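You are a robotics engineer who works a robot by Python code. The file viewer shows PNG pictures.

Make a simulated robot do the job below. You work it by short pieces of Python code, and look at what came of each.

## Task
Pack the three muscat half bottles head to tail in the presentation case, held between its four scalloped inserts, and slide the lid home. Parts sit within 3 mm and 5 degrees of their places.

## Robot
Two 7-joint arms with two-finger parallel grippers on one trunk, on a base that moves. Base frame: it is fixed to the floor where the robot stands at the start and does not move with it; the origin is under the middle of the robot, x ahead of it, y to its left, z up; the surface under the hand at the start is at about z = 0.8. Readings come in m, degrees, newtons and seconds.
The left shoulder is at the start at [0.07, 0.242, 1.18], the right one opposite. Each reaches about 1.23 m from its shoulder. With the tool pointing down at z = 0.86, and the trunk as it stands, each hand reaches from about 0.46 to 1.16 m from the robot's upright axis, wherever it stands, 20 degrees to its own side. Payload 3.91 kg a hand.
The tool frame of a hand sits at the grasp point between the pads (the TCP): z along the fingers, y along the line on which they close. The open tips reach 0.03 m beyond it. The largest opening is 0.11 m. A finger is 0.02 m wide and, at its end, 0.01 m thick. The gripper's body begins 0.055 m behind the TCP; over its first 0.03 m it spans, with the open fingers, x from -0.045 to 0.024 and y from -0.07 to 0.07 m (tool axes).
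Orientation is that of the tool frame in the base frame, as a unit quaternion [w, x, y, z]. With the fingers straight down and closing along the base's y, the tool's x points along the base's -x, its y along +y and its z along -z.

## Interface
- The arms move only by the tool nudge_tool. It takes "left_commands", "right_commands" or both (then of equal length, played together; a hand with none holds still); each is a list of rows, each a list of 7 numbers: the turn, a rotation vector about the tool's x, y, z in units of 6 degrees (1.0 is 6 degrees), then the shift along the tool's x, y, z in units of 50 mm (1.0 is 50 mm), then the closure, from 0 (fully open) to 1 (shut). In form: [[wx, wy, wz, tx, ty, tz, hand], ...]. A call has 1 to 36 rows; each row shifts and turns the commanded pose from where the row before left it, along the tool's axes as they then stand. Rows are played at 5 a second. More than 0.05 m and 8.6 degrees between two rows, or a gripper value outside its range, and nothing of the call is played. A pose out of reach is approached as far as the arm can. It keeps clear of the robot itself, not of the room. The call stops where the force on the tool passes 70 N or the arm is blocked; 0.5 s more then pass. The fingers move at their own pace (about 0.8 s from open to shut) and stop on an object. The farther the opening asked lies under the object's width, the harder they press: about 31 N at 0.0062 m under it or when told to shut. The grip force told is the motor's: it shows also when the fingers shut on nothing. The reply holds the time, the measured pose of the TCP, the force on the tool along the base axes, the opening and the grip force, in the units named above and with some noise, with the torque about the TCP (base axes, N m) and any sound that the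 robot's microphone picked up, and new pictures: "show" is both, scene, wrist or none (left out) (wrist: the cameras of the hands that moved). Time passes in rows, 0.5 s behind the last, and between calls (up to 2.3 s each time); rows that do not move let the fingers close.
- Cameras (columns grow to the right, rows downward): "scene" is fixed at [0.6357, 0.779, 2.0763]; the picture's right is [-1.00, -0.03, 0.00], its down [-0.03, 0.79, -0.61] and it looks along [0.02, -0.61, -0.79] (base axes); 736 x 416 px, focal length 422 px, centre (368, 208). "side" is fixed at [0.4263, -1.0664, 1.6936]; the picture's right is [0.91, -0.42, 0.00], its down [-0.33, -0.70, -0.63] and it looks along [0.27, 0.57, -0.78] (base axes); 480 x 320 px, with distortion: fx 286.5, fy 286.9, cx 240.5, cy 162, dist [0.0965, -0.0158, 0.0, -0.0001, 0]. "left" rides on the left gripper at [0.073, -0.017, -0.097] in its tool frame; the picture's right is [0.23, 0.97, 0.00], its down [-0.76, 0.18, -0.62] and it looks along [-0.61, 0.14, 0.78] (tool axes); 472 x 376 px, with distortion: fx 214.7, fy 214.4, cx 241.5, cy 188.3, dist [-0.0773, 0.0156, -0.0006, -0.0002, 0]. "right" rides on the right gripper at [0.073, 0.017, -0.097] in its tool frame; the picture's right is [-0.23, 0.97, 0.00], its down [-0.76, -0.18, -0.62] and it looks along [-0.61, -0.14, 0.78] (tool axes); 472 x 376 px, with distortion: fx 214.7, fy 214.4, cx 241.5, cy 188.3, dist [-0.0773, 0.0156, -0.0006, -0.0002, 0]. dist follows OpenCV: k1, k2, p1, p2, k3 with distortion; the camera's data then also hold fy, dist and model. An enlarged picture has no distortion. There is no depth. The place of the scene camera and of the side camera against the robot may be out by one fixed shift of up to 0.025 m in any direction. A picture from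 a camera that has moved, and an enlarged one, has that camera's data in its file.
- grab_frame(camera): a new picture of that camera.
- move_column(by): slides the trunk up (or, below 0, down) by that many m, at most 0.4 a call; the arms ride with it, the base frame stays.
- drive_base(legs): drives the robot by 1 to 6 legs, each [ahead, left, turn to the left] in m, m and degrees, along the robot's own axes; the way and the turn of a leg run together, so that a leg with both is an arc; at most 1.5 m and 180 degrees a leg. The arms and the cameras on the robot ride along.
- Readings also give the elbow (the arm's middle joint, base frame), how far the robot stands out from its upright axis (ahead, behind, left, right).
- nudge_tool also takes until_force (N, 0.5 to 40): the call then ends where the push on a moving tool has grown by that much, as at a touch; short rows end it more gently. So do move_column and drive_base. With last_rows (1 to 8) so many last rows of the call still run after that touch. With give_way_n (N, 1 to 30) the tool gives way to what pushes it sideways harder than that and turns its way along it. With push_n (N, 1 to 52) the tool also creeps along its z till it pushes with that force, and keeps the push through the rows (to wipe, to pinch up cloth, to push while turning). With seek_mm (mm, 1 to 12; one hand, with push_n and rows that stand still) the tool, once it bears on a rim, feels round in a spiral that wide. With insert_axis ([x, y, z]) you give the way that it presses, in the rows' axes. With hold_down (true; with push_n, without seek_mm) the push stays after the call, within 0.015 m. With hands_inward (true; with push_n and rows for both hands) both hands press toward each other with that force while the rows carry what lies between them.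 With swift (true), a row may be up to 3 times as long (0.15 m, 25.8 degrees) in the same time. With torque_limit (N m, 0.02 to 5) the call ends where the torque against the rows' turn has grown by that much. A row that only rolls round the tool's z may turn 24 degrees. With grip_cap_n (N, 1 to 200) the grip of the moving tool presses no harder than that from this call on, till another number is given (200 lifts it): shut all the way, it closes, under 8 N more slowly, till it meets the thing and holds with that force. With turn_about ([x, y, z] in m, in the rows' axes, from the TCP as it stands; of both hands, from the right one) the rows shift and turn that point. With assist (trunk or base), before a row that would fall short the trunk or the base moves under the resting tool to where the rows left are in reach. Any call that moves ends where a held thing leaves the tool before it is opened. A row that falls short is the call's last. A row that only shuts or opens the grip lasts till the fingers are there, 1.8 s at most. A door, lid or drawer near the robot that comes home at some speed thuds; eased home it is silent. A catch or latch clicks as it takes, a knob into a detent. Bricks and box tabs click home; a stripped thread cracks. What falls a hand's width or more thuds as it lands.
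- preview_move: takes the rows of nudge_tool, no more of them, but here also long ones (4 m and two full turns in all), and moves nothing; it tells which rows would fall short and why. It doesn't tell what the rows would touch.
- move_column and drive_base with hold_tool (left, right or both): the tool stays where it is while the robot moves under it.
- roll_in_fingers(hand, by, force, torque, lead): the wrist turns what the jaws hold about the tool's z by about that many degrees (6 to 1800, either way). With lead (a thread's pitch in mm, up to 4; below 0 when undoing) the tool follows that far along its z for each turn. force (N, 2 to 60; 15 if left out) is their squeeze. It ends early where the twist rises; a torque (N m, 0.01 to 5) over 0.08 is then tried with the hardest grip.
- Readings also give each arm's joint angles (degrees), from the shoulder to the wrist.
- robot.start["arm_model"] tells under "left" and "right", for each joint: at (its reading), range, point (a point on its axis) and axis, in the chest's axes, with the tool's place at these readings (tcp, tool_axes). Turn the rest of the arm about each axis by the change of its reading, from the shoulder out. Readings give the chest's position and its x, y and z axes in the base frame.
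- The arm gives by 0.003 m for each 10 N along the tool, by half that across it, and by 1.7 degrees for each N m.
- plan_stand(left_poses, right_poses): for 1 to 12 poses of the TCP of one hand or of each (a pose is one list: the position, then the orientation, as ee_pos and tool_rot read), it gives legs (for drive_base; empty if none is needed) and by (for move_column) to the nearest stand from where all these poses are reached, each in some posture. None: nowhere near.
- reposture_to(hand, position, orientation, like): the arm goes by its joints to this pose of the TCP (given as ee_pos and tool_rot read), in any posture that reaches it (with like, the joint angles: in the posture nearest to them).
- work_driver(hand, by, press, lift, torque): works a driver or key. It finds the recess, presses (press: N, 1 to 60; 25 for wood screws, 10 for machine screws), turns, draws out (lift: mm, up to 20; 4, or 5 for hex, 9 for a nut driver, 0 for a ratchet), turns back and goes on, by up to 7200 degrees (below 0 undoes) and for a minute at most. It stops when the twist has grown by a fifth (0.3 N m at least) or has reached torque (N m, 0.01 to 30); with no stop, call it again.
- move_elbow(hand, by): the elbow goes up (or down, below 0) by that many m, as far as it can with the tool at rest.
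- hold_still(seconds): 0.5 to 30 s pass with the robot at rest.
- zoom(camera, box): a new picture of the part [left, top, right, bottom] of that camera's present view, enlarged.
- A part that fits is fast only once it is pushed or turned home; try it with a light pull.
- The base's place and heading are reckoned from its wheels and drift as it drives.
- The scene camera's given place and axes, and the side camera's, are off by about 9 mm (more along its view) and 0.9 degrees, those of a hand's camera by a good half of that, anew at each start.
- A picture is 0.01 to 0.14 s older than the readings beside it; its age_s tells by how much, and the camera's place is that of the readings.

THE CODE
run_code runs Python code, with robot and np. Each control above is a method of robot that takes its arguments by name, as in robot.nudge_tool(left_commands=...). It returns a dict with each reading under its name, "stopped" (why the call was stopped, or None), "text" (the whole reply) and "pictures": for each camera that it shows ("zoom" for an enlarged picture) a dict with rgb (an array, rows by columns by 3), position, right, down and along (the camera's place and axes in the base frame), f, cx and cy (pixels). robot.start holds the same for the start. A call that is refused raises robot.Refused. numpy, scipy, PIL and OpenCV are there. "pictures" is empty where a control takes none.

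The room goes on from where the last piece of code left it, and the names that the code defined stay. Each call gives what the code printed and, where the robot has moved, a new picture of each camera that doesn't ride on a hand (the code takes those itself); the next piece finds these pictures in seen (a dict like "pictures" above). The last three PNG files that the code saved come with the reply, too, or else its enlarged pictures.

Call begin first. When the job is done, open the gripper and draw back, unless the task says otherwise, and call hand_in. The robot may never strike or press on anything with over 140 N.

Request:
begin()

```text
The code runs in /workdir/runs/start0.
clock: 0.0
left_ee_pos: [0.8226, -0.1246, 1.1504]
left_tool_rot: [0.0, 0.0, 1.0, 0.001]
left_wrist_force: [0.0, -0.2, 0.3]
left_wrist_torque: [0.0, -0.03, 0.0]
left_gripper_width: 0.11
left_gripper_force: 0.1
left_joint angles: [94.5, 12.2, -78.1, 80.5, -88.0, 103.1, -111.1]
left_elbow: [0.605, 0.3238, 1.2295]
right_ee_pos: [0.4685, -0.5605, 1.1584]
right_tool_rot: [0.0, 0.0, 1.0, 0.0]
right_wrist_force: [0.2, -0.4, 0.1]
right_wrist_torque: [-0.02, -0.03, 0.01]
right_gripper_width: 0.11
right_gripper_force: 0.0
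right_joint angles: [-21.5, 82.0, 49.3, 127.6, 100.9, -116.1, 35.3]
right_elbow: [0.0727, -0.785, 1.1276]
trunk travel left (down, up): [-0.625, 0.315]
robot x, y, heading: [-0.0022, -0.0015, -0.1]
stands out: [0.881, 0.27, 0.403, 0.874]
chest position: [0.011, -0.0058, 1.1794]
chest axes: [[1.0, 0.0, -0.0081], [0.0, 1.0, 0.0046], [0.0081, -0.0046, 1.0]]
at 0 s; pictures: scene, side
```

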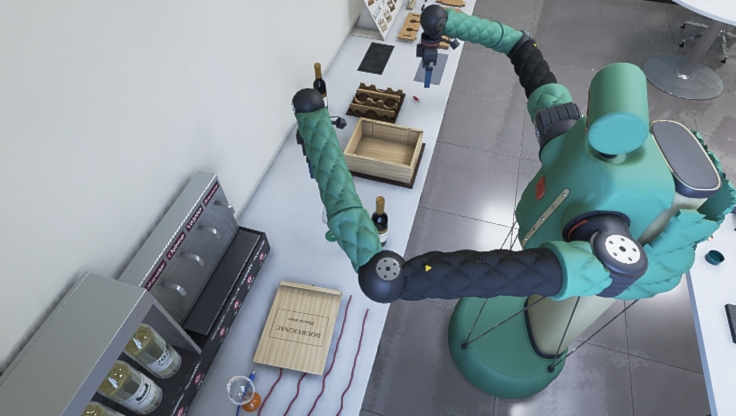

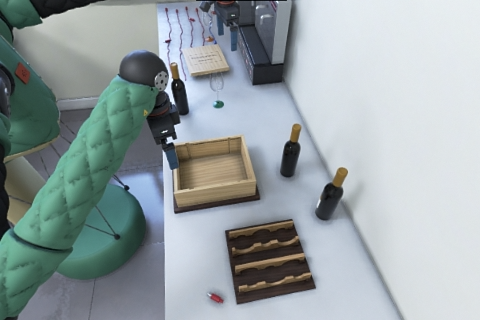

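```python
import pprint
print(robot.start.keys())
pprint.pprint(robot.start['arm_model'])
from PIL import Image
def save(p,name,scale=1):
    im=Image.fromarray(np.asarray(p['rgb']).astype(np.uint8))
    if scale!=1: im=im.resize((int(im.width*scale),int(im.height*scale)),Image.LANCZOS)
    im.save(name)
z1=robot.zoom(camera='side',box=[150,110,350,320])
z2=robot.zoom(camera='scene',box=[300,50,460,210])
z3=robot.zoom(camera='scene',box=[220,260,380,416])
for z,n in ((z1,'a'),(z2,'b'),(z3,'c')):
    p=z['pictures']['zoom']; print({k:v for k,v in p.items() if k!='rgb'}, p['rgb'].shape); save(p,n+'.png')
```

```text
dict_keys(['stopped', 'text', 'clock', 'left_ee_pos', 'left_tool_rot', 'left_wrist_force', 'left_wrist_torque', 'left_gripper_width', 'left_gripper_force', 'left_joint angles', 'left_elbow', 'right_ee_pos', 'right_tool_rot', 'right_wrist_force', 'right_wrist_torque', 'right_gripper_width', 'right_gripper_force', 'right_joint angles', 'right_elbow', 'trunk travel left (down, up)', 'robot x, y, heading', 'stands out', 'chest position', 'chest axes', 'pictures', 'arm_model'])
{'left': {'at': [94.51, 12.24, -78.1, 80.47, -88.04, 103.06, -111.11],
          'axis': [[0.0, -1.0, 0.0046],
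                   [-0.0867, 0.0046, 0.9962],
                   [-0.9736, -0.2123, -0.0838],
                   [0.1284, -0.206, -0.9701],
                   [-0.3472, 0.9069, -0.2385],
                   [0.9328, 0.3602, 0.0116],
                   [-0.0155, 0.0079, 0.9998]],
          'point': [[0.0604, 0.1613, 0.0005],
                    [0.0604, 0.2479, 0.0001],
                    [0.2184, 0.2824, 0.0137],
                    [0.594, 0.3273, 0.0539],
                    [0.6839, 0.196, 0.0936],
                    [0.8018, -0.1118, 0.1746],
                    [0.8026, -0.1123, 0.1196]],
          'range': [[-66.0, 170.0],
                    [-23.0, 147.0],
                    [-147.0, 147.0],
                    [2.0, 144.0],
                    [-164.0, 164.0],
                    [-115.0, 115.0],
                    [-172.0, 172.0]],
          'slides': [False, False, False, False, False, False, False],
          'tcp': [0.8047, -0.1133, -0.0154],
          'tool_axes': [[-0.9999, -0.0001, -0.0155],
                        [0.0, 1.0, -0.0079],
                        [0.0155, -0.0079, -0.9998]]},
 'right': {'at': [-21.51, 81.99, 49.28, 127.58, 100.92, -116.08, 35.25],
           'axis': [[0.0, -1.0, 0.0046],
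                    [-0.9333, 0.0017, 0.3591],
                    [-0.0501, -0.9908, -0.1255],
                    [-0.4755, -0.0869, 0.8754],
                    [0.7266, 0.5223, 0.4464],
                    [0.5771, -0.8165, 0.0161],
                    [0.0155, -0.0088, -0.9998]],
           'point': [[0.0604, -0.1504, 0.0019],
                     [0.0604, -0.2371, 0.0023],
                     [0.0523, -0.3978, -0.018],
                     [0.0659, -0.7767, -0.0482],
                     [0.2004, -0.7248, 0.03],
                     [0.447, -0.5475, 0.1815],
                     [0.4479, -0.548, 0.1265]],
           'range': [[-66.0, 170.0],
                     [-23.0, 147.0],
                     [-147.0, 147.0],
                     [2.0, 144.0],
                     [-164.0, 164.0],
                     [-115.0, 115.0],
                     [-172.0, 172.0]],
           'slides': [False, False, False, False, False, False, False],
           'tcp': [0.45, -0.5492, -0.0085],
           'tool_axes': [[-0.9999, -0.0001, -0.0155],
                         [0.0, 1.0, -0.0088],
                         [0.0155, -0.0088, -0.9998]]}}
{'position': array([ 0.4263, -1.0664,  1.6936]), 'right': array([ 0.907 , -0.4211,  0.    ]), 'down': array([-0.3266, -0.7034, -0.6313]), 'along': array([ 0.2658,  0.5726, -0.7756]), 'f': 446.2, 'cx': 225.6, 'cy': 80.5, 'age_s': 0.084} (320, 480, 3)
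{'position': array([0.6357, 0.779 , 2.0763]), 'right': array([-0.9994, -0.0338,  0.    ]), 'down': array([-0.0267,  0.7911, -0.6111]), 'along': array([ 0.0206, -0.6107, -0.7916]), 'f': 1097.7, 'cx': 336.8, 'cy': 410.8, 'age_s': 0.068} (416, 736, 3)
{'position': array([0.6357, 0.779 , 2.0763]), 'right': array([-0.9994, -0.0338,  0.    ]), 'down': array([-0.0267,  0.7911, -0.6111]), 'along': array([ 0.0206, -0.6107, -0.7916]), 'f': 1125.9, 'cx': 549.3, 'cy': -138.7, 'age_s': 0.068} (416, 736, 3)
at 0 s; pictures: a.png, b.png, c.png
```

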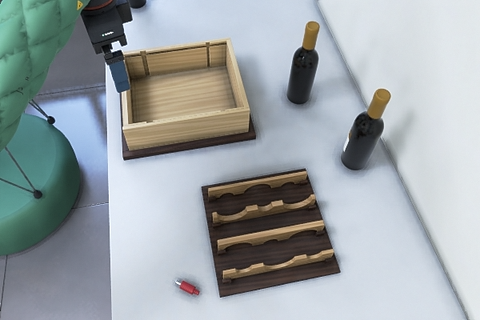

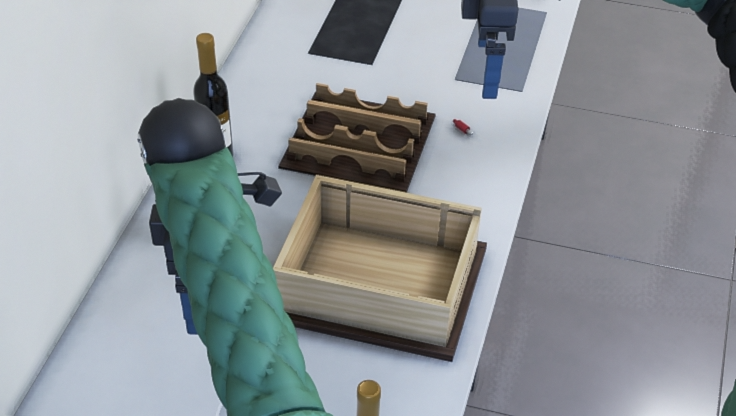

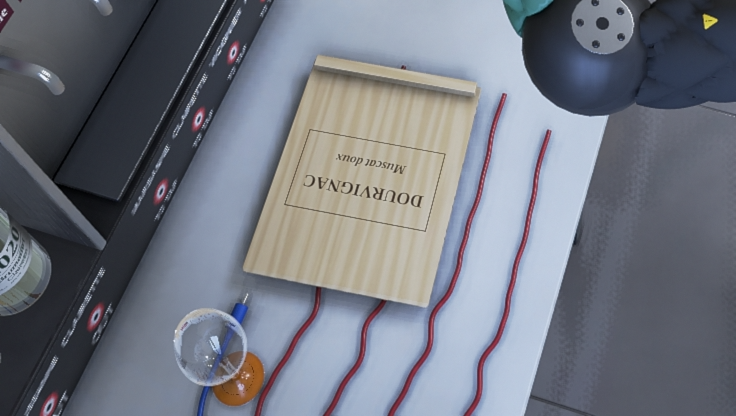

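```python
import cv2
from scipy.spatial.transform import Rotation as Rot
L=robot.grab_frame(camera='left'); R_=robot.grab_frame(camera='right')
print(L['text']); 
for z,n in ((L,'left'),(R_,'right')):
    p=z['pictures'][n]; print({k:v for k,v in p.items() if k!='rgb'}, p['rgb'].shape); save(p,n+'.png',2)
for n,p in robot.start['pictures'].items(): print(n,{k:v for k,v in p.items() if k!='rgb'})
```

```text
taken
{'position': array([ 0.752 , -0.1414,  1.247 ]), 'right': array([-0.2277,  0.9737,  0.002 ]), 'down': array([0.762 , 0.1769, 0.6229]), 'along': array([ 0.6061,  0.1434, -0.7823]), 'f': 214.7, 'cx': 241.5, 'cy': 188.3, 'fy': 214.4, 'dist': array([-0.0773,  0.0156, -0.0006, -0.0002,  0.    ]), 'model': 'radial', 'age_s': 0.02} (376, 472, 3)
{'position': array([ 0.3968, -0.5406,  1.2553]), 'right': array([0.2259, 0.9742, 0.0016]), 'down': array([ 0.7617, -0.1777,  0.6231]), 'along': array([ 0.6072, -0.1396, -0.7822]), 'f': 214.7, 'cx': 241.5, 'cy': 188.3, 'fy': 214.4, 'dist': array([-0.0773,  0.0156, -0.0006, -0.0002,  0.    ]), 'model': 'radial', 'age_s': 0.05} (376, 472, 3)
scene {'position': array([0.6357, 0.779 , 2.0763]), 'right': array([-0.9994, -0.0338,  0.    ]), 'down': array([-0.0267,  0.7911, -0.6111]), 'along': array([ 0.0206, -0.6107, -0.7916]), 'f': 422.2, 'cx': 368.0, 'cy': 208.0, 'age_s': 0.068}
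right {'position': array([ 0.3968, -0.5406,  1.2553]), 'right': array([0.2259, 0.9742, 0.0016]), 'down': array([ 0.7617, -0.1777,  0.6231]), 'along': array([ 0.6072, -0.1396, -0.7822]), 'f': 214.7, 'cx': 241.5, 'cy': 188.3, 'fy': 214.4, 'dist': array([-0.0773,  0.0156, -0.0006, -0.0002,  0.    ]), 'model': 'radial', 'age_s': 0.05}
left {'position': array([ 0.752 , -0.1414,  1.247 ]), 'right': array([-0.2277,  0.9737,  0.002 ]), 'down': array([0.762 , 0.1769, 0.6229]), 'along': array([ 0.6061,  0.1434, -0.7823]), 'f': 214.7, 'cx': 241.5, 'cy': 188.3, 'fy': 214.4, 'dist': array([-0.0773,  0.0156, -0.0006, -0.0002,  0.    ]), 'model': 'radial', 'age_s': 0.02}
side {'position': array([ 0.4263, -1.0664,  1.6936]), 'right': array([ 0.907 , -0.4211,  0.    ]), 'down': array([-0.3266, -0.7034, -0.6313]), 'along': array([ 0.2658,  0.5726, -0.7756]), 'f': 286.5, 'cx': 240.5, 'cy': 162.0, 'fy': 286.9, 'dist': array([ 0.0965, -0.0158,  0.    , -0.0001,  0.    ]), 'model': 'radial', 'age_s': 0.084}
at 0 s; pictures: left.png, right.png
```

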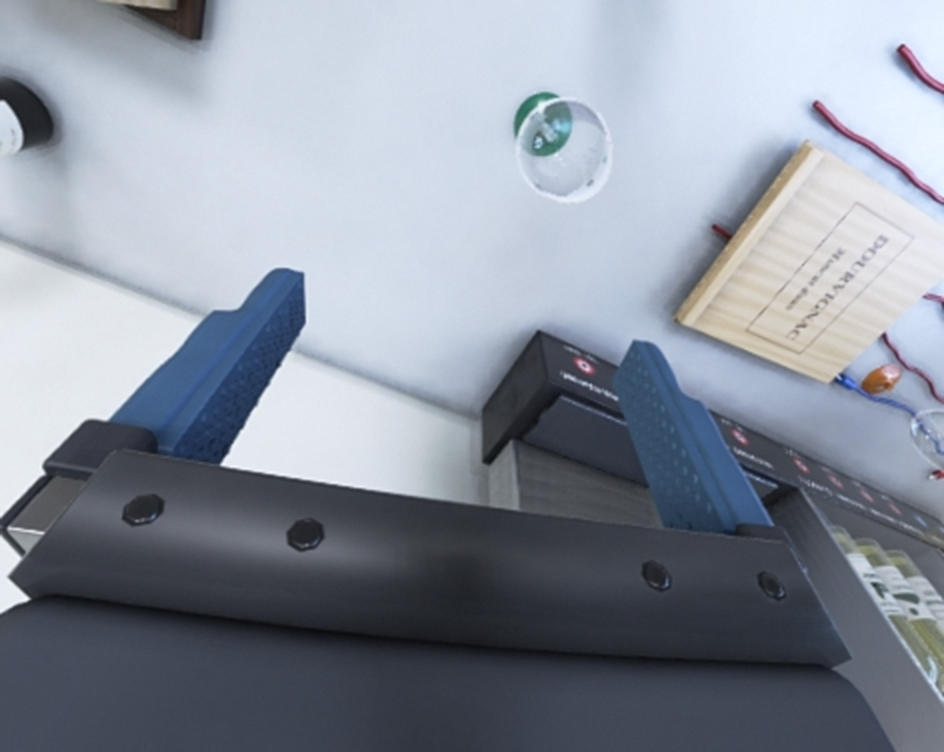

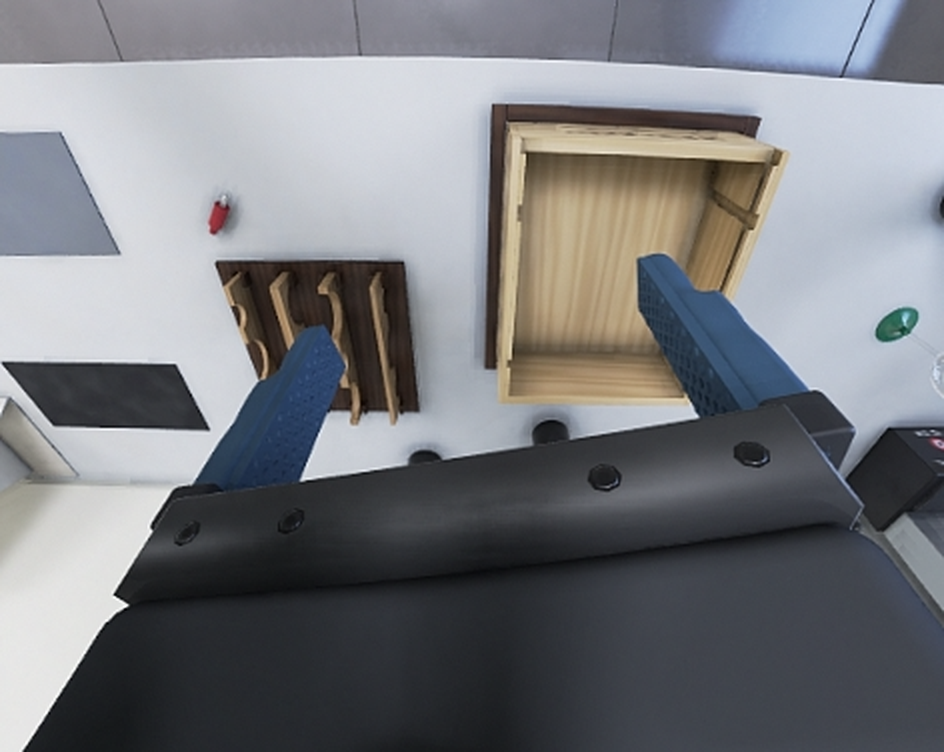

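```python
helpers = r'''
import numpy as np, cv2
from PIL import Image, ImageDraw
from scipy.spatial.transform import Rotation as Rot
np.set_printoptions(precision=4,suppress=True,linewidth=160)
def save(p,name,scale=1):
    a=p['rgb'] if isinstance(p,dict) else p
    im=Image.fromarray(np.asarray(a).astype(np.uint8))
    if scale!=1: im=im.resize((int(im.width*scale),int(im.height*scale)),Image.LANCZOS)
    im.save(name)
def Kd(p):
    K=np.array([[p['f'],0,p['cx']],[0,p.get('fy',p['f']),p['cy']],[0,0,1.]])
    d=np.array(p.get('dist',np.zeros(5)),float)
    return K,d
def camR(p):
    M=np.array([p['right'],p['down'],p['along']],float).T
    u,s,vt=np.linalg.svd(M); return u@vt
def ray(p,uv):
    K,d=Kd(p)
    n=cv2.undistortPointsIter(np.array([[uv]],float),K,d,None,None,(cv2.TERM_CRITERIA_COUNT,50,0))[0,0]
    v=camR(p)@np.array([n[0],n[1],1.]); return np.array(p['position'],float),v/np.linalg.norm(v)
def onz(p,uv,z):
    o,v=ray(p,uv); return o+v*(z-o[2])/v[2]
def proj(p,X):
    X=np.atleast_2d(np.array(X,float)); K,d=Kd(p)
    c=(X-np.array(p['position']))@camR(p)
    return cv2.projectPoints(c,np.zeros(3),np.zeros(3),K,d)[0][:,0]
def tri(obs):
    A=np.zeros((3,3));b=np.zeros(3);rs=[ray(p,uv) for p,uv in obs]
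    for o,v in rs:
        P=np.eye(3)-np.outer(v,v);A+=P;b+=P@o
    X=np.linalg.solve(A,b)
    return X,[round(float(np.linalg.norm(np.cross(X-o,v))),4) for o,v in rs]
def q2R(q): return Rot.from_quat([q[1],q[2],q[3],q[0]]).as_matrix()
def R2q(M):
    q=Rot.from_matrix(M).as_quat(); return [float(q[3]),float(q[0]),float(q[1]),float(q[2])]
def Rz(a): return Rot.from_euler('z',a,degrees=True).as_matrix()
def Rx(a): return Rot.from_euler('x',a,degrees=True).as_matrix()
def Ry(a): return Rot.from_euler('y',a,degrees=True).as_matrix()
RD=np.diag([-1.,1,-1])
'''
open('helpers.py','w').write(helpers); exec(helpers)
S=robot.start['pictures']
pr=R_['pictures']['right']; pl=L['pictures']['left']
print('table edge',[onz(pr,np.array(u)/2,0.8) for u in [(0,64),(470,57),(944,84)]])
print('table edge scene',[onz(S['scene'],u,0.8) for u in [(360,415),(410,240),(463,50)]])
print('wall',[onz(S['scene'],u,0.8) for u in [(240,215),(350,35)]])
print('tray',[onz(pr,np.array(u)/2,0.81) for u in [(492,104),(761,117),(485,369)]])
print('rack',[onz(pr,np.array(u)/2,0.81) for u in [(216,261),(405,262),(419,411)]])
a=z1['pictures']['zoom'];b=z2['pictures']['zoom'];c=z3['pictures']['zoom']
print('case corners', tri([(a,(123,127)),(b,(480,211)),(pr,np.array((511,137))/2)]), tri([(a,(249,108)),(b,(316,176)),(pr,np.array((499,402))/2)]), tri([(a,(229,39)),(b,(274,268))]))
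print('bottle tops', tri([(a,(382,94)),(b,(205,37))]), tri([(S['side'],(174,64)),(S['scene'],(380,200))]))
print('bottle bases',onz(a,(298,97),0.8),onz(a,(354,161),0.8),onz(S['side'],(182,110),0.8))
print('lid',[onz(c,u,0.81) for u in [(316,63),(479,88),(428,307),(244,270)]])
print('glass',onz(S['side'],(218,104),0.8), onz(pl,(272,62),0.8))
```

```text
table edge [array([ 0.2961, -0.9677,  0.8   ]), array([ 0.4   , -0.5522,  0.8   ]), array([ 0.5075, -0.1227,  0.8   ])]
table edge scene [array([0.6666, 0.5191, 0.8   ]), array([ 0.5126, -0.0651,  0.8   ]), array([ 0.1953, -1.2943,  0.8   ])]
wall [array([ 1.1502, -0.1561,  0.8   ]), array([ 0.8107, -1.4224,  0.8   ])]
tray [array([ 0.4392, -0.5414,  0.81  ]), array([ 0.5003, -0.2983,  0.81  ]), array([ 0.7307, -0.6146,  0.81  ])]
rack [array([ 0.513 , -0.8742,  0.81  ]), array([ 0.5659, -0.6671,  0.81  ]), array([ 0.7828, -0.7226,  0.81  ])]
case corners (array([ 0.4521, -0.5237,  0.9153]), [0.0084, 0.0063, 0.0088]) (array([ 0.7078, -0.5885,  0.9147]), [0.0064, 0.0075, 0.0082]) (array([ 0.7618, -0.3776,  0.9164]), [0.0064, 0.0064])
bottle tops (array([ 0.8914, -0.7435,  1.0587]), [0.0055, 0.0055]) (array([ 0.6217, -0.0403,  1.0554]), [0.0045, 0.0045])
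bottle bases [ 0.8747 -0.5315  0.8   ] [ 0.8964 -0.7404  0.8   ] [ 0.6162 -0.0072  0.8   ]
lid [array([0.949 , 0.1297, 0.81  ]), array([0.7432, 0.1569, 0.81  ]), array([0.7799, 0.4189, 0.81  ]), array([0.988 , 0.3861, 0.81  ])]
glass [ 0.7854 -0.037   0.8   ] [ 0.7951 -0.0725  0.8   ]
at 0 s; pictures: none, as the robot has not moved
```

```python
h2 = r'''
ST={'last':robot.start}
GRIP={'left':0.0,'right':0.0}
def upd(r):
    if r is not None and 'left_ee_pos' in r: ST['last']=r
    return r
def pose(h,r=None):
    r=r or ST['last']; return np.array(r[h+'_ee_pos'],float), q2R(r[h+'_tool_rot'])
def mkrows(p0,R0,way,g,step=0.03,ang=6.0,ease=True):
    rows=[];p=p0.copy();Rc=R0.copy()
    for (p1,R1) in way:
        p1=np.array(p1,float); R1=Rc if R1 is None else R1
        rv=Rot.from_matrix(Rc.T@R1).as_rotvec()
        n=max(1,int(np.ceil(max(np.linalg.norm(p1-p)/step,np.degrees(np.linalg.norm(rv))/ang)-1e-9)))
        w=np.ones(n)
        if ease and n>=3:
            w=np.concatenate([[0.5],np.ones(n-1),[0.5]])
        w=w/w.sum(); d=p1-p
        for wi in w:
            sh=Rc.T@(d*wi); rows.append(list(np.degrees(rv*wi)/6)+list(sh/0.05)+[g])
            Rc=Rc@Rot.from_rotvec(rv*wi).as_matrix()
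        p=p1
    return [[float(x) for x in r] for r in rows]
def brief(h,r=None):
    r=r or ST['last']; p,M=pose(h,r)
    print(h,'t',r['clock'],'p',p,'x',M[:,0].round(3),'z',M[:,2].round(3),'F',r[h+'_wrist_force'],'T',r[h+'_wrist_torque'],'w',r[h+'_gripper_width'],'gf',r[h+'_gripper_force'],'q',r[h+'_joint angles'],'stop',r['stopped'])
def play(h,rows,**kw):
    r=None
    for i in range(0,len(rows),36):
        r=upd(robot.nudge_tool(**{h+'_commands':rows[i:i+36]},**kw))
        if r['stopped']:
            print('STOPPED:',r['stopped']); break
    return r
def goto(h,p1,R1=None,g=None,step=0.03,ang=6.0,quiet=False,**kw):
    if g is not None: GRIP[h]=g
    p0,R0=pose(h)
    r=play(h,mkrows(p0,R0,[(p1,R1)],GRIP[h],step,ang),**kw)
    if not quiet: brief(h,r)
    return r
def path(h,way,g=None,step=0.03,ang=6.0,quiet=False,**kw):
    if g is not None: GRIP[h]=g
    p0,R0=pose(h)
    r=play(h,mkrows(p0,R0,way,GRIP[h],step,ang),**kw)
    if not quiet: brief(h,r)
    return r
def prev(h,way,step=0.15,ang=25):
    p0,R0=pose(h)
    rows=mkrows(p0,R0,way,GRIP[h],step,ang,ease=False)
    r=robot.preview_move(**{h+'_commands':rows}); print(len(rows),'rows:',r['text']); return r
def grip(h,g,n=1,**kw):
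    GRIP[h]=g
    r=play(h,[[0,0,0,0,0,0,g]]*n,**kw); brief(h,r); return r
def still(s=0.6):
    return upd(robot.hold_still(seconds=s))
def grab(c): return robot.grab_frame(camera=c)['pictures'][c]
def zoom(c,box): return robot.zoom(camera=c,box=[int(round(b)) for b in box])['pictures']['zoom']
'''
open('helpers2.py','w').write(h2); exec(h2)
RT=Rz(-14)@RD
prev('left',[((0.75,0.22,1.2),RT)])
r=goto('left',(0.75,0.22,1.2),RT)
print(r['text'])
save(grab('left'),'left.png',2)
```

```text
3 rows: every row is in reach
left t 3.8 p [0.7492 0.2228 1.2001] x [-0.97   0.242 -0.   ] z [-0.    -0.002 -1.   ] F [-0.1, 0.3, 0.7] T [0.0, 0.0, -0.01] w 0.11 gf 0.0 q [101.3, 47.3, -81.1, 103.3, -78.5, 104.4, -136.0] stop None
clock: 3.8
left_ee_pos: [0.7492, 0.2228, 1.2001]
left_tool_rot: [0.0, 0.122, 0.992, -0.001]
left_wrist_force: [-0.1, 0.3, 0.7]
left_wrist_torque: [0.0, 0.0, -0.01]
left_gripper_width: 0.11
left_gripper_force: 0.0
left_joint angles: [101.3, 47.3, -81.1, 103.3, -78.5, 104.4, -136.0]
left_elbow: [0.4521, 0.6136, 1.2614]
right_ee_pos: [0.4684, -0.5606, 1.1585]
right_tool_rot: [-0.001, 0.0, 1.0, 0.001]
right_wrist_force: [0.3, -0.3, 0.0]
right_wrist_torque: [0.0, -0.02, 0.01]
right_gripper_width: 0.11
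right_gripper_force: 0.2
right_joint angles: [-21.5, 81.9, 49.3, 127.1, 100.8, -116.2, 34.8]
right_elbow: [0.075, -0.7832, 1.1239]
left joints allow a turn about the tool's z of: [30.0, -310.0]
trunk travel left (down, up): [-0.625, 0.315]
robot x, y, heading: [-0.0022, -0.0015, -0.1]
stands out: [0.811, 0.27, 0.7, 0.87]
chest position: [0.0078, -0.0019, 1.1779]
chest axes: [[1.0, 0.0001, -0.0069], [-0.0001, 1.0, 0.0019], [0.0069, -0.0019, 1.0]]
at 4 s; pictures: scene, side, left.png
```

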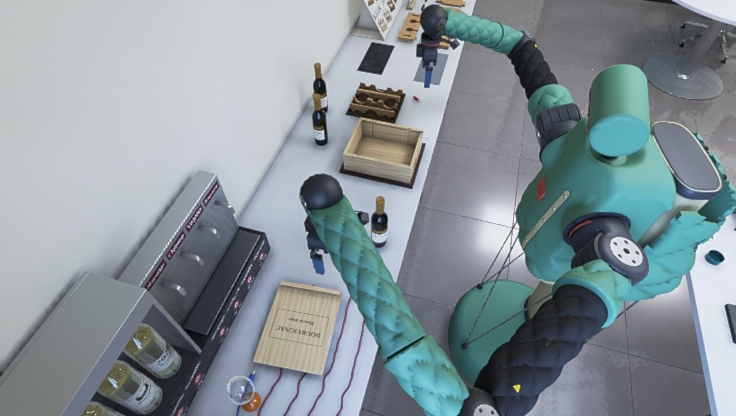

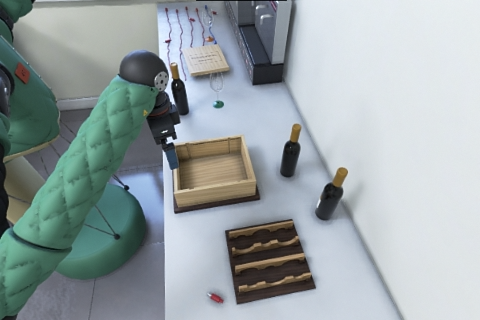

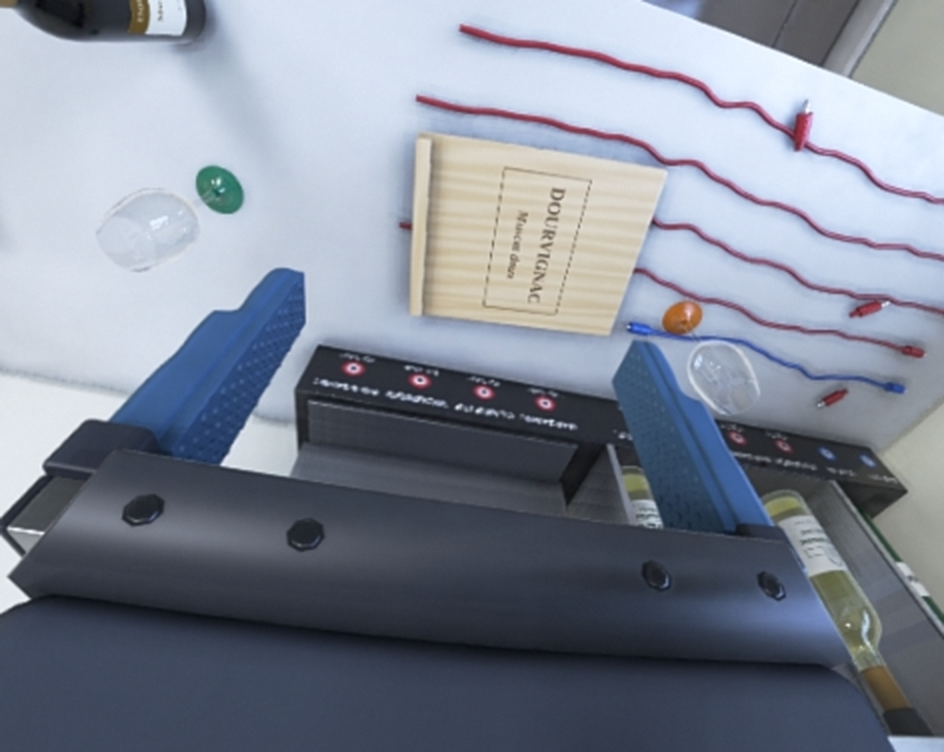

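```python
h3 = r'''
import pickle,time
VIEWS={}
def hires(c,box,nx,ny,name=None,scale=None):
    l,t,r,b=box; tiles=[]
    w=(r-l)/nx; hh=(b-t)/ny
    W,H={'scene':(736,416),'side':(480,320)}.get(c,(472,376))
    for j in range(ny):
        for i in range(nx):
            bx=[max(0,l+i*w-w*0.06),max(0,t+j*hh-hh*0.06),min(W,l+(i+1)*w+w*0.06),min(H,t+(j+1)*hh+hh*0.06)]
            tiles.append(zoom(c,bx))
    F=scale or float(np.median([p['f'] for p in tiles]))
    ext=[]
    for p in tiles:
        h_,w_=p['rgb'].shape[:2]
        ext.append([(-p['cx'])/p['f'],(-p['cy'])/p['f'],(w_-1-p['cx'])/p['f'],(h_-1-p['cy'])/p['f']])
    ext=np.array(ext); x0,y0=ext[:,0].min(),ext[:,1].min(); x1,y1=ext[:,2].max(),ext[:,3].max()
    Wo,Ho=int((x1-x0)*F),int((y1-y0)*F); cx,cy=-x0*F,-y0*F
    acc=np.zeros((Ho,Wo,3),np.float32); wt=np.zeros((Ho,Wo),np.float32)
    for p in tiles:
        s=F/p['f']; M=np.array([[s,0,cx-s*p['cx']],[0,s,cy-s*p['cy']]])
        h_,w_=p['rgb'].shape[:2]
        yy,xx=np.mgrid[:h_,:w_]; m=np.minimum(np.minimum(xx,w_-1-xx),np.minimum(yy,h_-1-yy)).astype(np.float32)**2
        im=cv2.warpAffine(np.asarray(p['rgb']).astype(np.float32),M,(Wo,Ho),flags=cv2.INTER_CUBIC,borderMode=cv2.BORDER_REPLICATE)
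        mm=cv2.warpAffine(m,M,(Wo,Ho)); acc+=im*mm[...,None]; wt+=mm
    out=dict(rgb=np.clip(acc/np.maximum(wt,1e-6)[...,None],0,255).astype(np.uint8),f=F,cx=cx,cy=cy)
    for k in ('position','right','down','along'): out[k]=np.mean([p[k] for p in tiles],0)
    out['cam']=c
    if c in ('left','right'): out['tool']=pose(c)
    if name: VIEWS[name]=out; save(out,name+'.png')
    return out
CAMP={'right':np.array([0.073,0.017,-0.097]),'left':np.array([0.073,-0.017,-0.097])}
def campose(h,cpos,Rt): return np.array(cpos)-Rt@CAMP[h]
'''
open('helpers3.py','w').write(h3); exec(h3)
Rv=Rz(-14)@Ry(15)@RD
print(Rv)
tp=campose('right',(0.58,-0.44,1.24),Rv); print(tp)
prev('right',[(tp,Rv)])
r=goto('right',tp,Rv)
save(grab('right'),'right.png',2)
```

```text
[[-0.9372  0.2419 -0.2511]
 [ 0.2337  0.9703  0.0626]
 [ 0.2588  0.     -0.9659]]
[ 0.6199 -0.4675  1.1274]
2 rows: every row is in reach
right t 6.5 p [ 0.6198 -0.4648  1.1293] x [-0.938  0.233  0.255] z [-0.249  0.056 -0.967] F [0.5, 0.1, 1.0] T [0.02, -0.05, -0.03] w 0.11 gf 0.0 q [-35.8, 112.6, 40.5, 111.8, 118.5, -95.2, 49.2] stop None
at 7 s; pictures: scene, side, right.png
```

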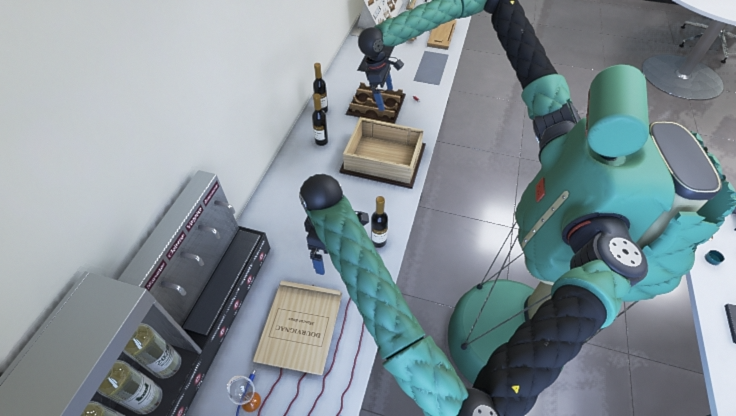

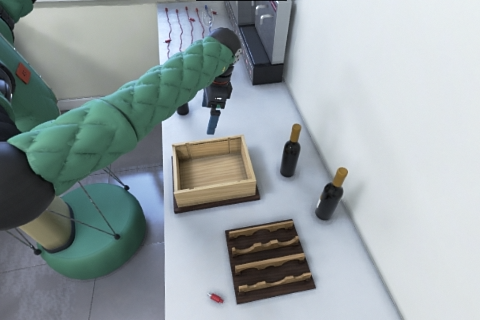

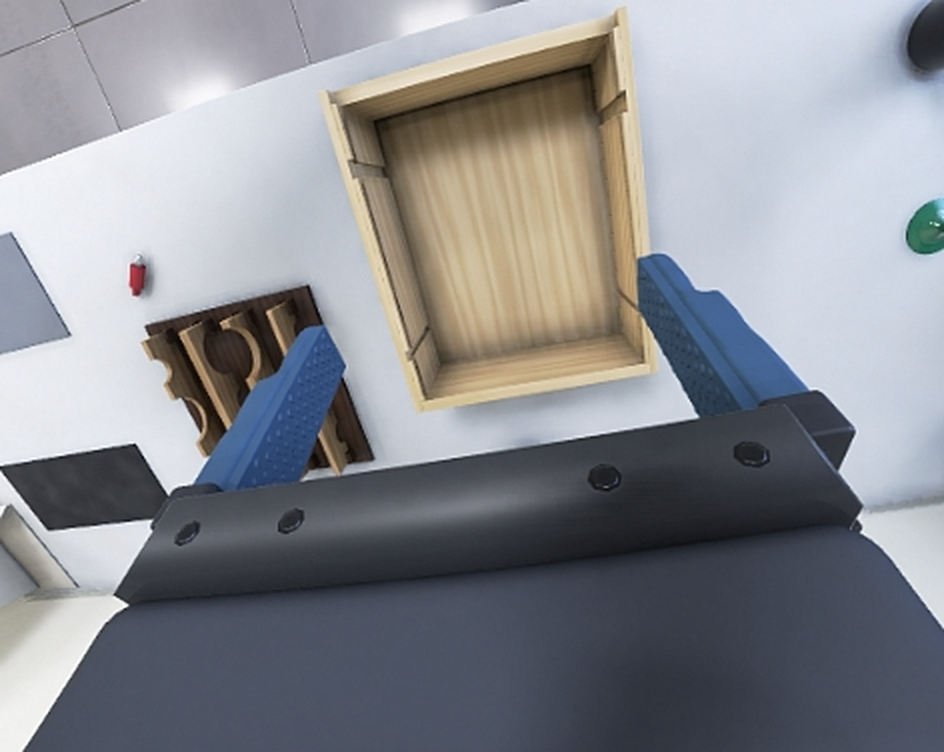

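```python
still(); brief('right')
t0=time.time()
v=hires('right',(150,0,345,215),3,3,'c1'); print(v['rgb'].shape,v['f'],time.time()-t0)
still(); brief('right')
```

```text
right t 7.1 p [ 0.6199 -0.4649  1.1289] x [-0.938  0.233  0.255] z [-0.249  0.056 -0.967] F [0.9, 0.0, -0.8] T [0.01, 0.01, -0.01] w 0.11 gf 0.1 q [-35.9, 112.6, 40.5, 111.8, 118.5, -95.1, 49.2] stop None
(1033, 1093, 3) 951.0 8.824519634246826
right t 7.7 p [ 0.6198 -0.4649  1.1289] x [-0.938  0.233  0.255] z [-0.249  0.056 -0.967] F [0.1, 0.2, -0.9] T [-0.02, 0.05, 0.0] w 0.11 gf 0.1 q [-35.9, 112.6, 40.5, 111.8, 118.5, -95.1, 49.2] stop None
at 8 s; pictures: scene, side, c1.png
```

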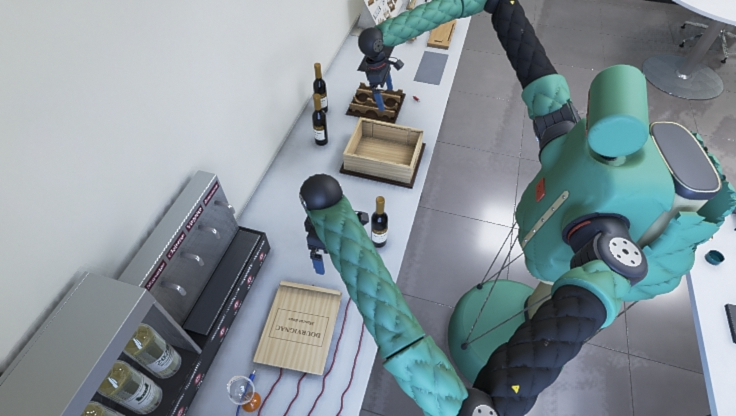

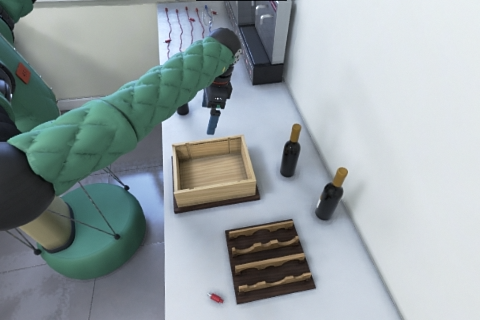

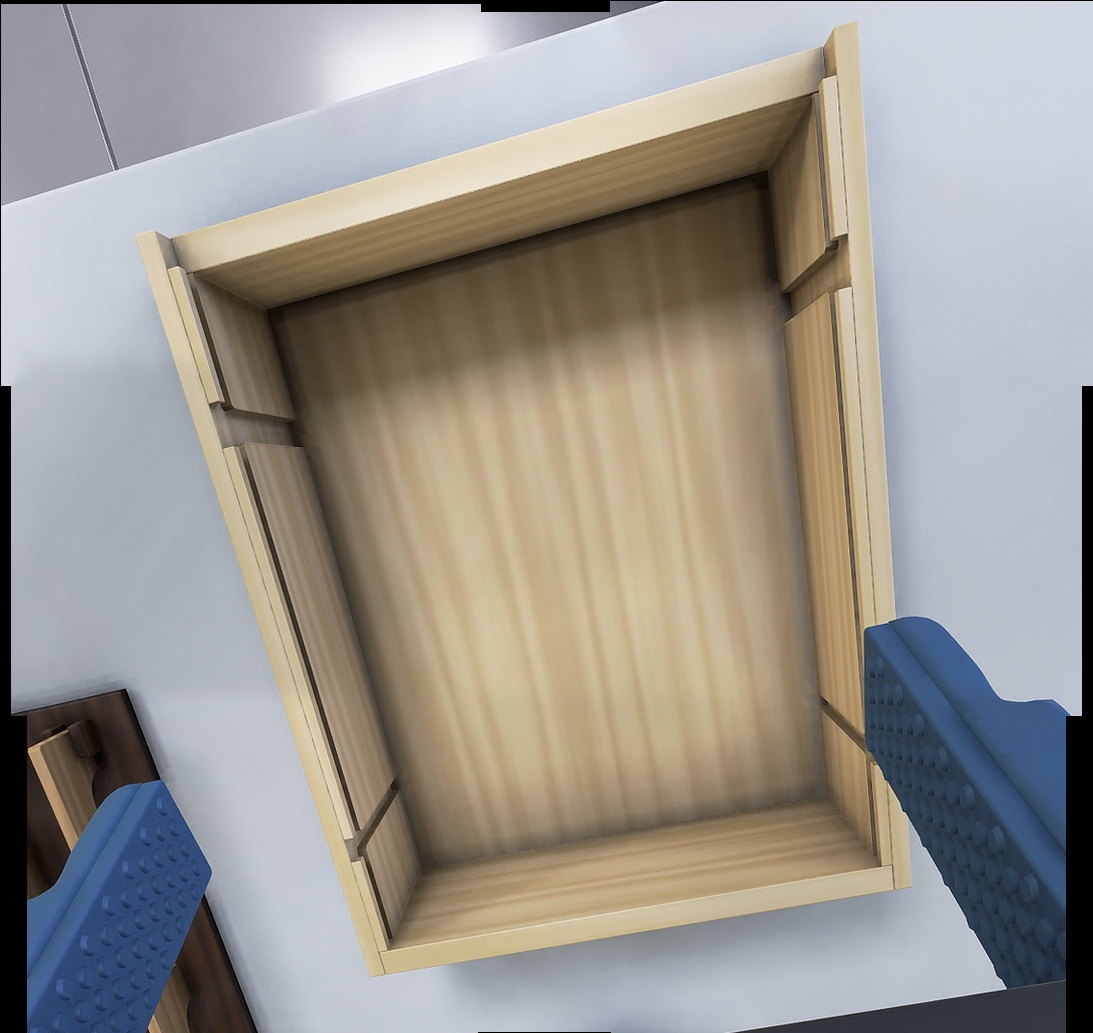

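```python
print(r['text'].split('right joints')[-1][:80] if 'right joints' in r['text'] else r['text'])
Rv=Rz(76)@Ry(8)@RD
tp=campose('right',(0.585,-0.545,1.25),Rv); print(tp)
prev('right',[(tp,Rv)])
Rv2=Rz(-104)@Ry(8)@RD
tp2=campose('right',(0.63,-0.36,1.25),Rv2); print(tp2)
prev('right',[(tp2,Rv2)])
```

```text
 allow a turn about the tool's z of: [150.0, -220.0]
trunk travel left (down, up
[ 0.6157 -0.4921  1.1438]
4 rows: every row is in reach
[ 0.5993 -0.4129  1.1438]
4 rows: every row is in reach
at 8 s; pictures: scene, side
```

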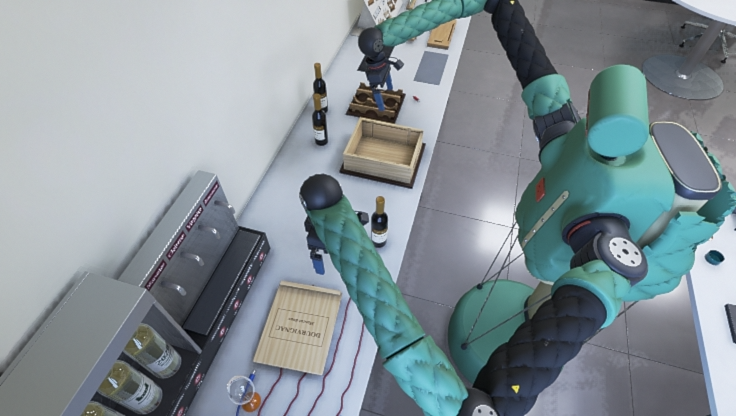

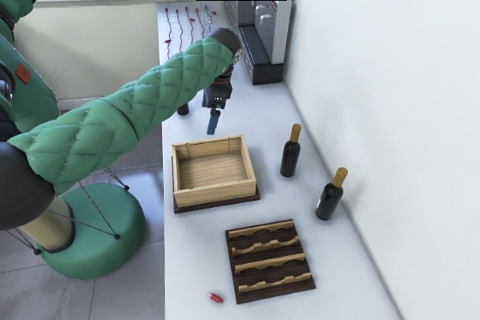

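```python
goto('right',tp,Rv); still(); brief('right')
v=hires('right',(110,0,380,200),3,3,'c2')
goto('right',tp2,Rv2); still(); brief('right')
v=hires('right',(110,0,380,200),3,3,'c3')
```

```text
right t 11.6 p [ 0.6169 -0.4936  1.144 ] x [-0.245 -0.96   0.133] z [-0.035 -0.128 -0.991] F [1.0, 0.1, 0.0] T [0.02, 0.0, 0.03] w 0.11 gf 0.1 q [-37.2, 107.0, 47.4, 117.1, 101.1, -97.7, -37.2] stop None
right t 12.2 p [ 0.6168 -0.4938  1.1439] x [-0.248 -0.96   0.132] z [-0.035 -0.128 -0.991] F [0.6, 0.1, 0.2] T [-0.02, 0.03, 0.03] w 0.11 gf 0.1 q [-37.2, 106.9, 47.4, 117.1, 101.1, -97.7, -37.2] stop None
right t 18.8 p [ 0.598  -0.4121  1.141 ] x [0.233 0.963 0.137] z [ 0.029  0.134 -0.991] F [-0.2, -0.3, 0.4] T [-0.03, 0.01, -0.03] w 0.11 gf 0.1 q [-26.9, 109.6, 36.5, 122.2, 113.2, -80.9, 145.3] stop None
right t 19.4 p [ 0.5979 -0.412   1.1411] x [0.233 0.963 0.137] z [ 0.029  0.134 -0.991] F [-0.7, 0.6, 0.3] T [-0.02, -0.01, 0.0] w 0.11 gf 0.1 q [-27.0, 109.5, 36.5, 122.1, 113.3, -80.9, 145.2] stop None
at 19 s; pictures: scene, side, c2.png, c3.png
```

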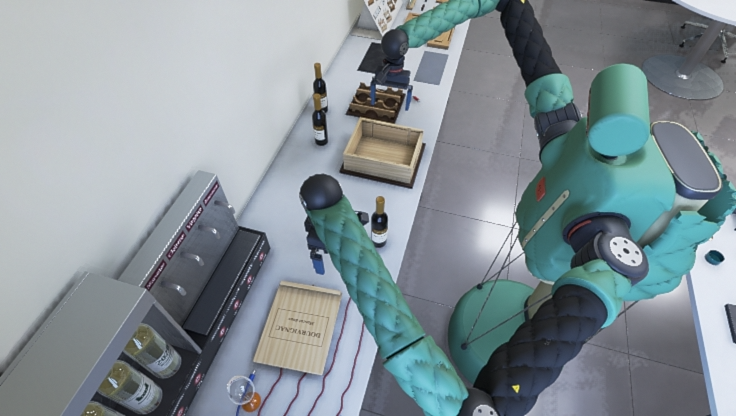

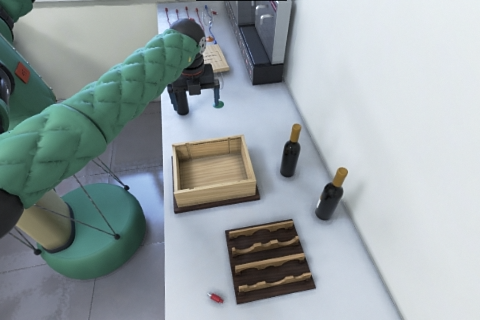

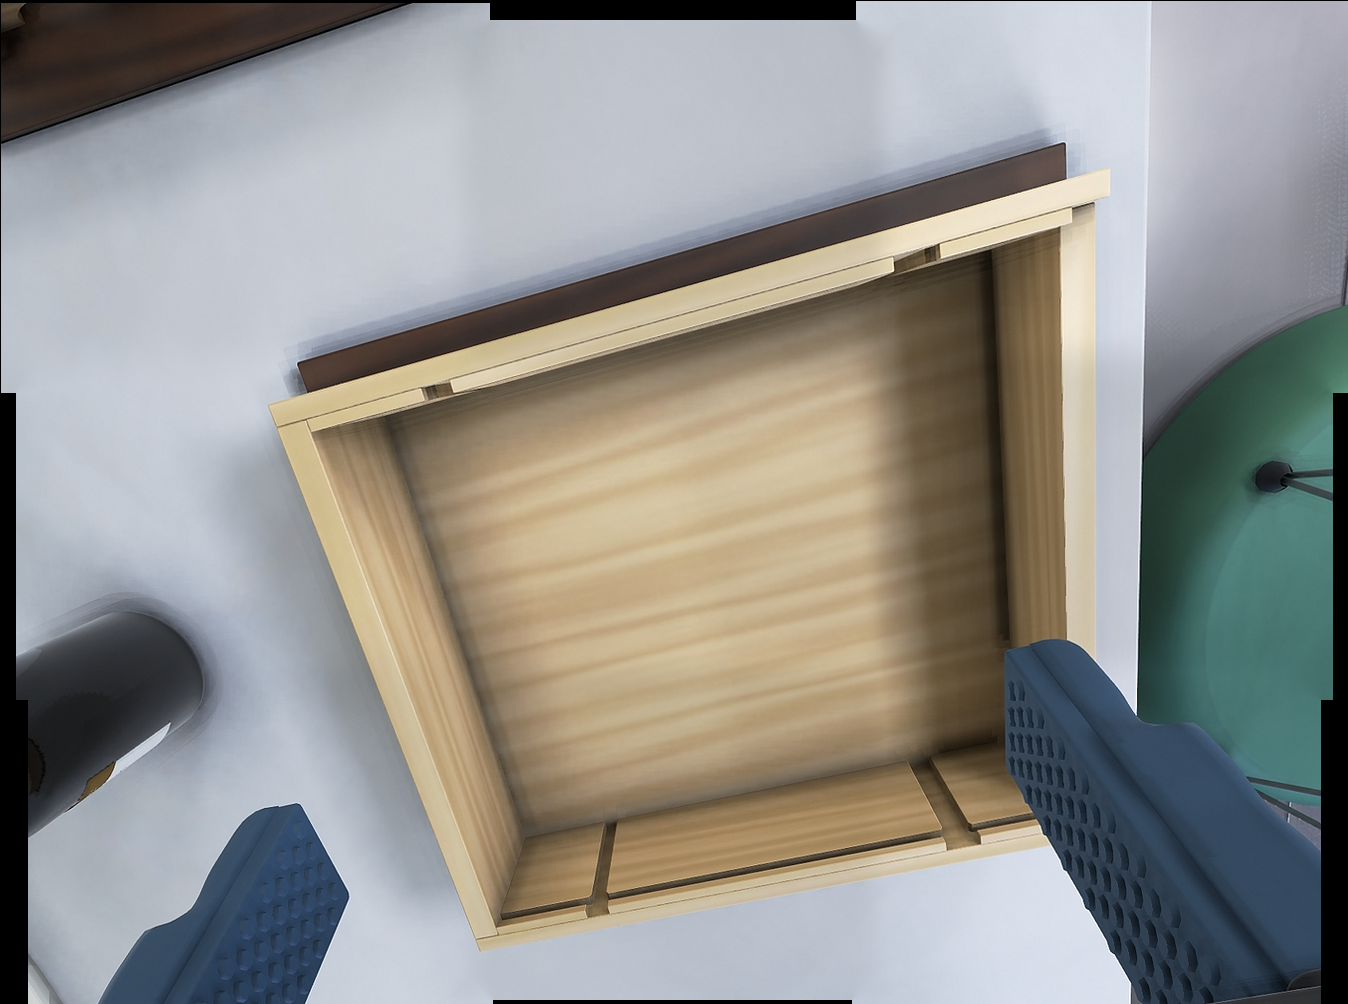

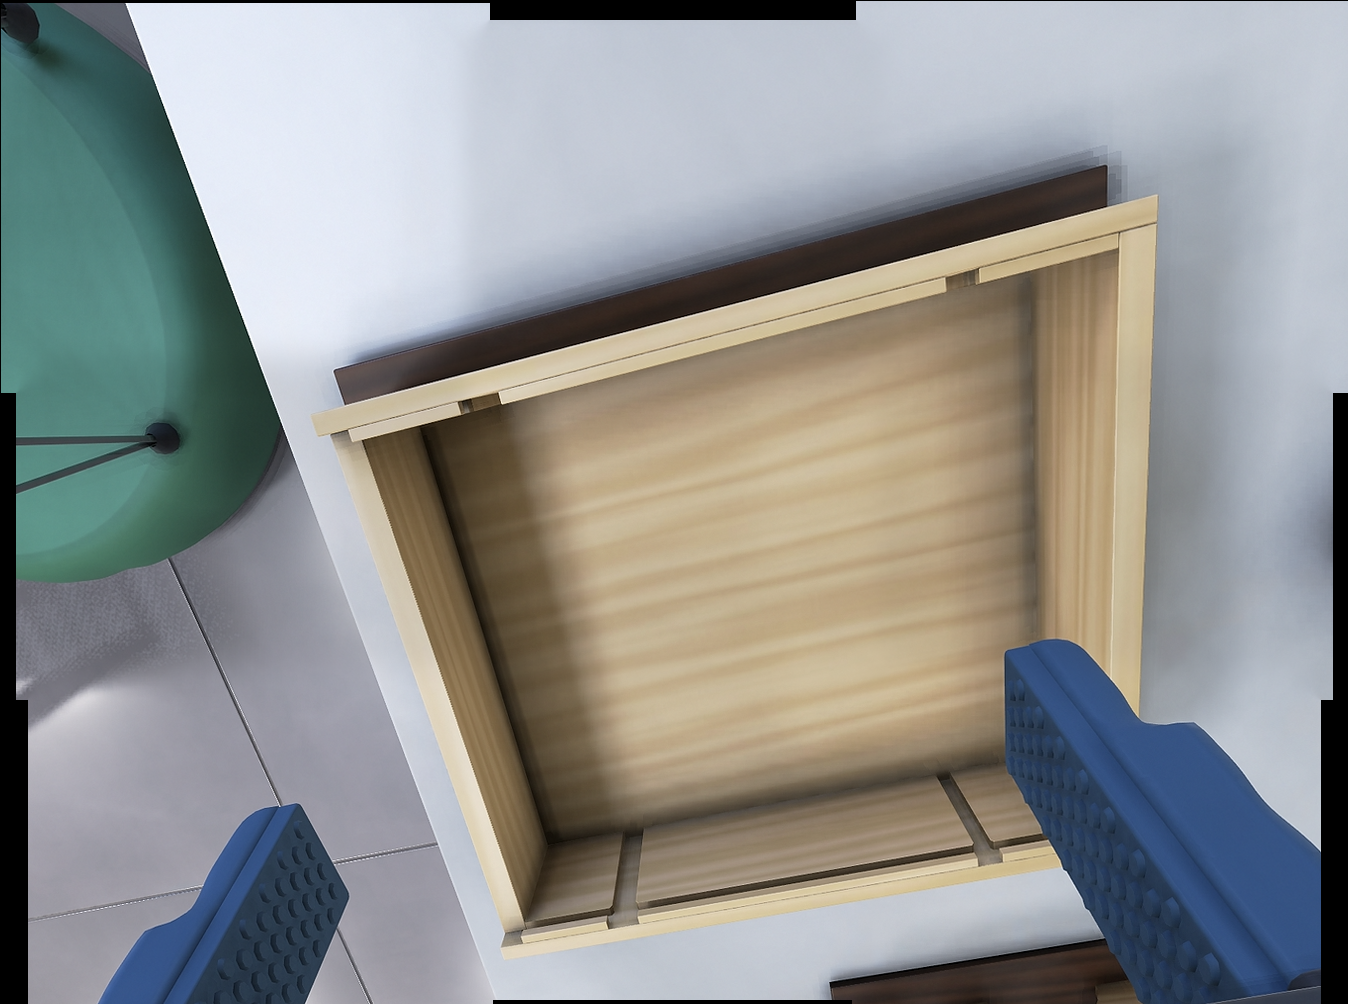

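```python
Rv=Rz(-14)@Ry(-8)@RD
tp=campose('right',(0.40,-0.40,1.17),Rv); print(tp)
prev('right',[(tp,Rv)])
goto('right',tp,Rv); still(); brief('right')
v=hires('right',(130,50,370,235),3,3,'c4')
Rv=Rz(-14)@Ry(15)@RD
tp=campose('right',(0.61,-0.76,1.16),Rv); print(tp)
prev('right',[(tp+[0,0,0.05],Rv),(tp,Rv)])
path('right',[(tp+[0,0,0.05],Rv),(tp,Rv)]); still(); brief('right')
v=hires('right',(150,20,345,215),3,3,'r1')
```

```text
[ 0.4791 -0.4372  1.0841]
4 rows: every row is in reach
right t 23.1 p [ 0.4803 -0.4371  1.0829] x [-0.96   0.242 -0.143] z [ 0.138 -0.035 -0.99 ] F [0.4, 0.6, -0.3] T [-0.01, -0.01, -0.04] w 0.11 gf 0.1 q [-19.7, 89.5, 34.7, 139.7, 93.5, -96.2, 63.5] stop None
right t 23.7 p [ 0.4804 -0.4374  1.083 ] x [-0.96   0.242 -0.143] z [ 0.138 -0.035 -0.99 ] F [0.8, -0.5, -0.7] T [0.0, -0.02, -0.01] w 0.11 gf 0.1 q [-19.7, 89.6, 34.7, 139.7, 93.5, -96.2, 63.5] stop None
[ 0.6499 -0.7875  1.0474]
4 rows: every row is in reach
right t 28.0 p [ 0.6475 -0.7885  1.0504] x [-0.936  0.236  0.262] z [-0.254  0.065 -0.965] F [1.2, 0.6, 0.2] T [-0.02, 0.01, -0.01] w 0.11 gf 0.0 q [-37.4, 104.5, 30.9, 82.5, 106.0, -98.6, 14.2] stop None
right t 28.6 p [ 0.6471 -0.7886  1.0502] x [-0.936  0.236  0.262] z [-0.254  0.065 -0.965] F [0.6, -0.2, -1.4] T [0.0, 0.02, -0.04] w 0.11 gf 0.1 q [-37.3, 104.4, 30.9, 82.5, 106.0, -98.6, 14.2] stop None
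at 29 s; pictures: scene, side, c4.png, r1.png
```

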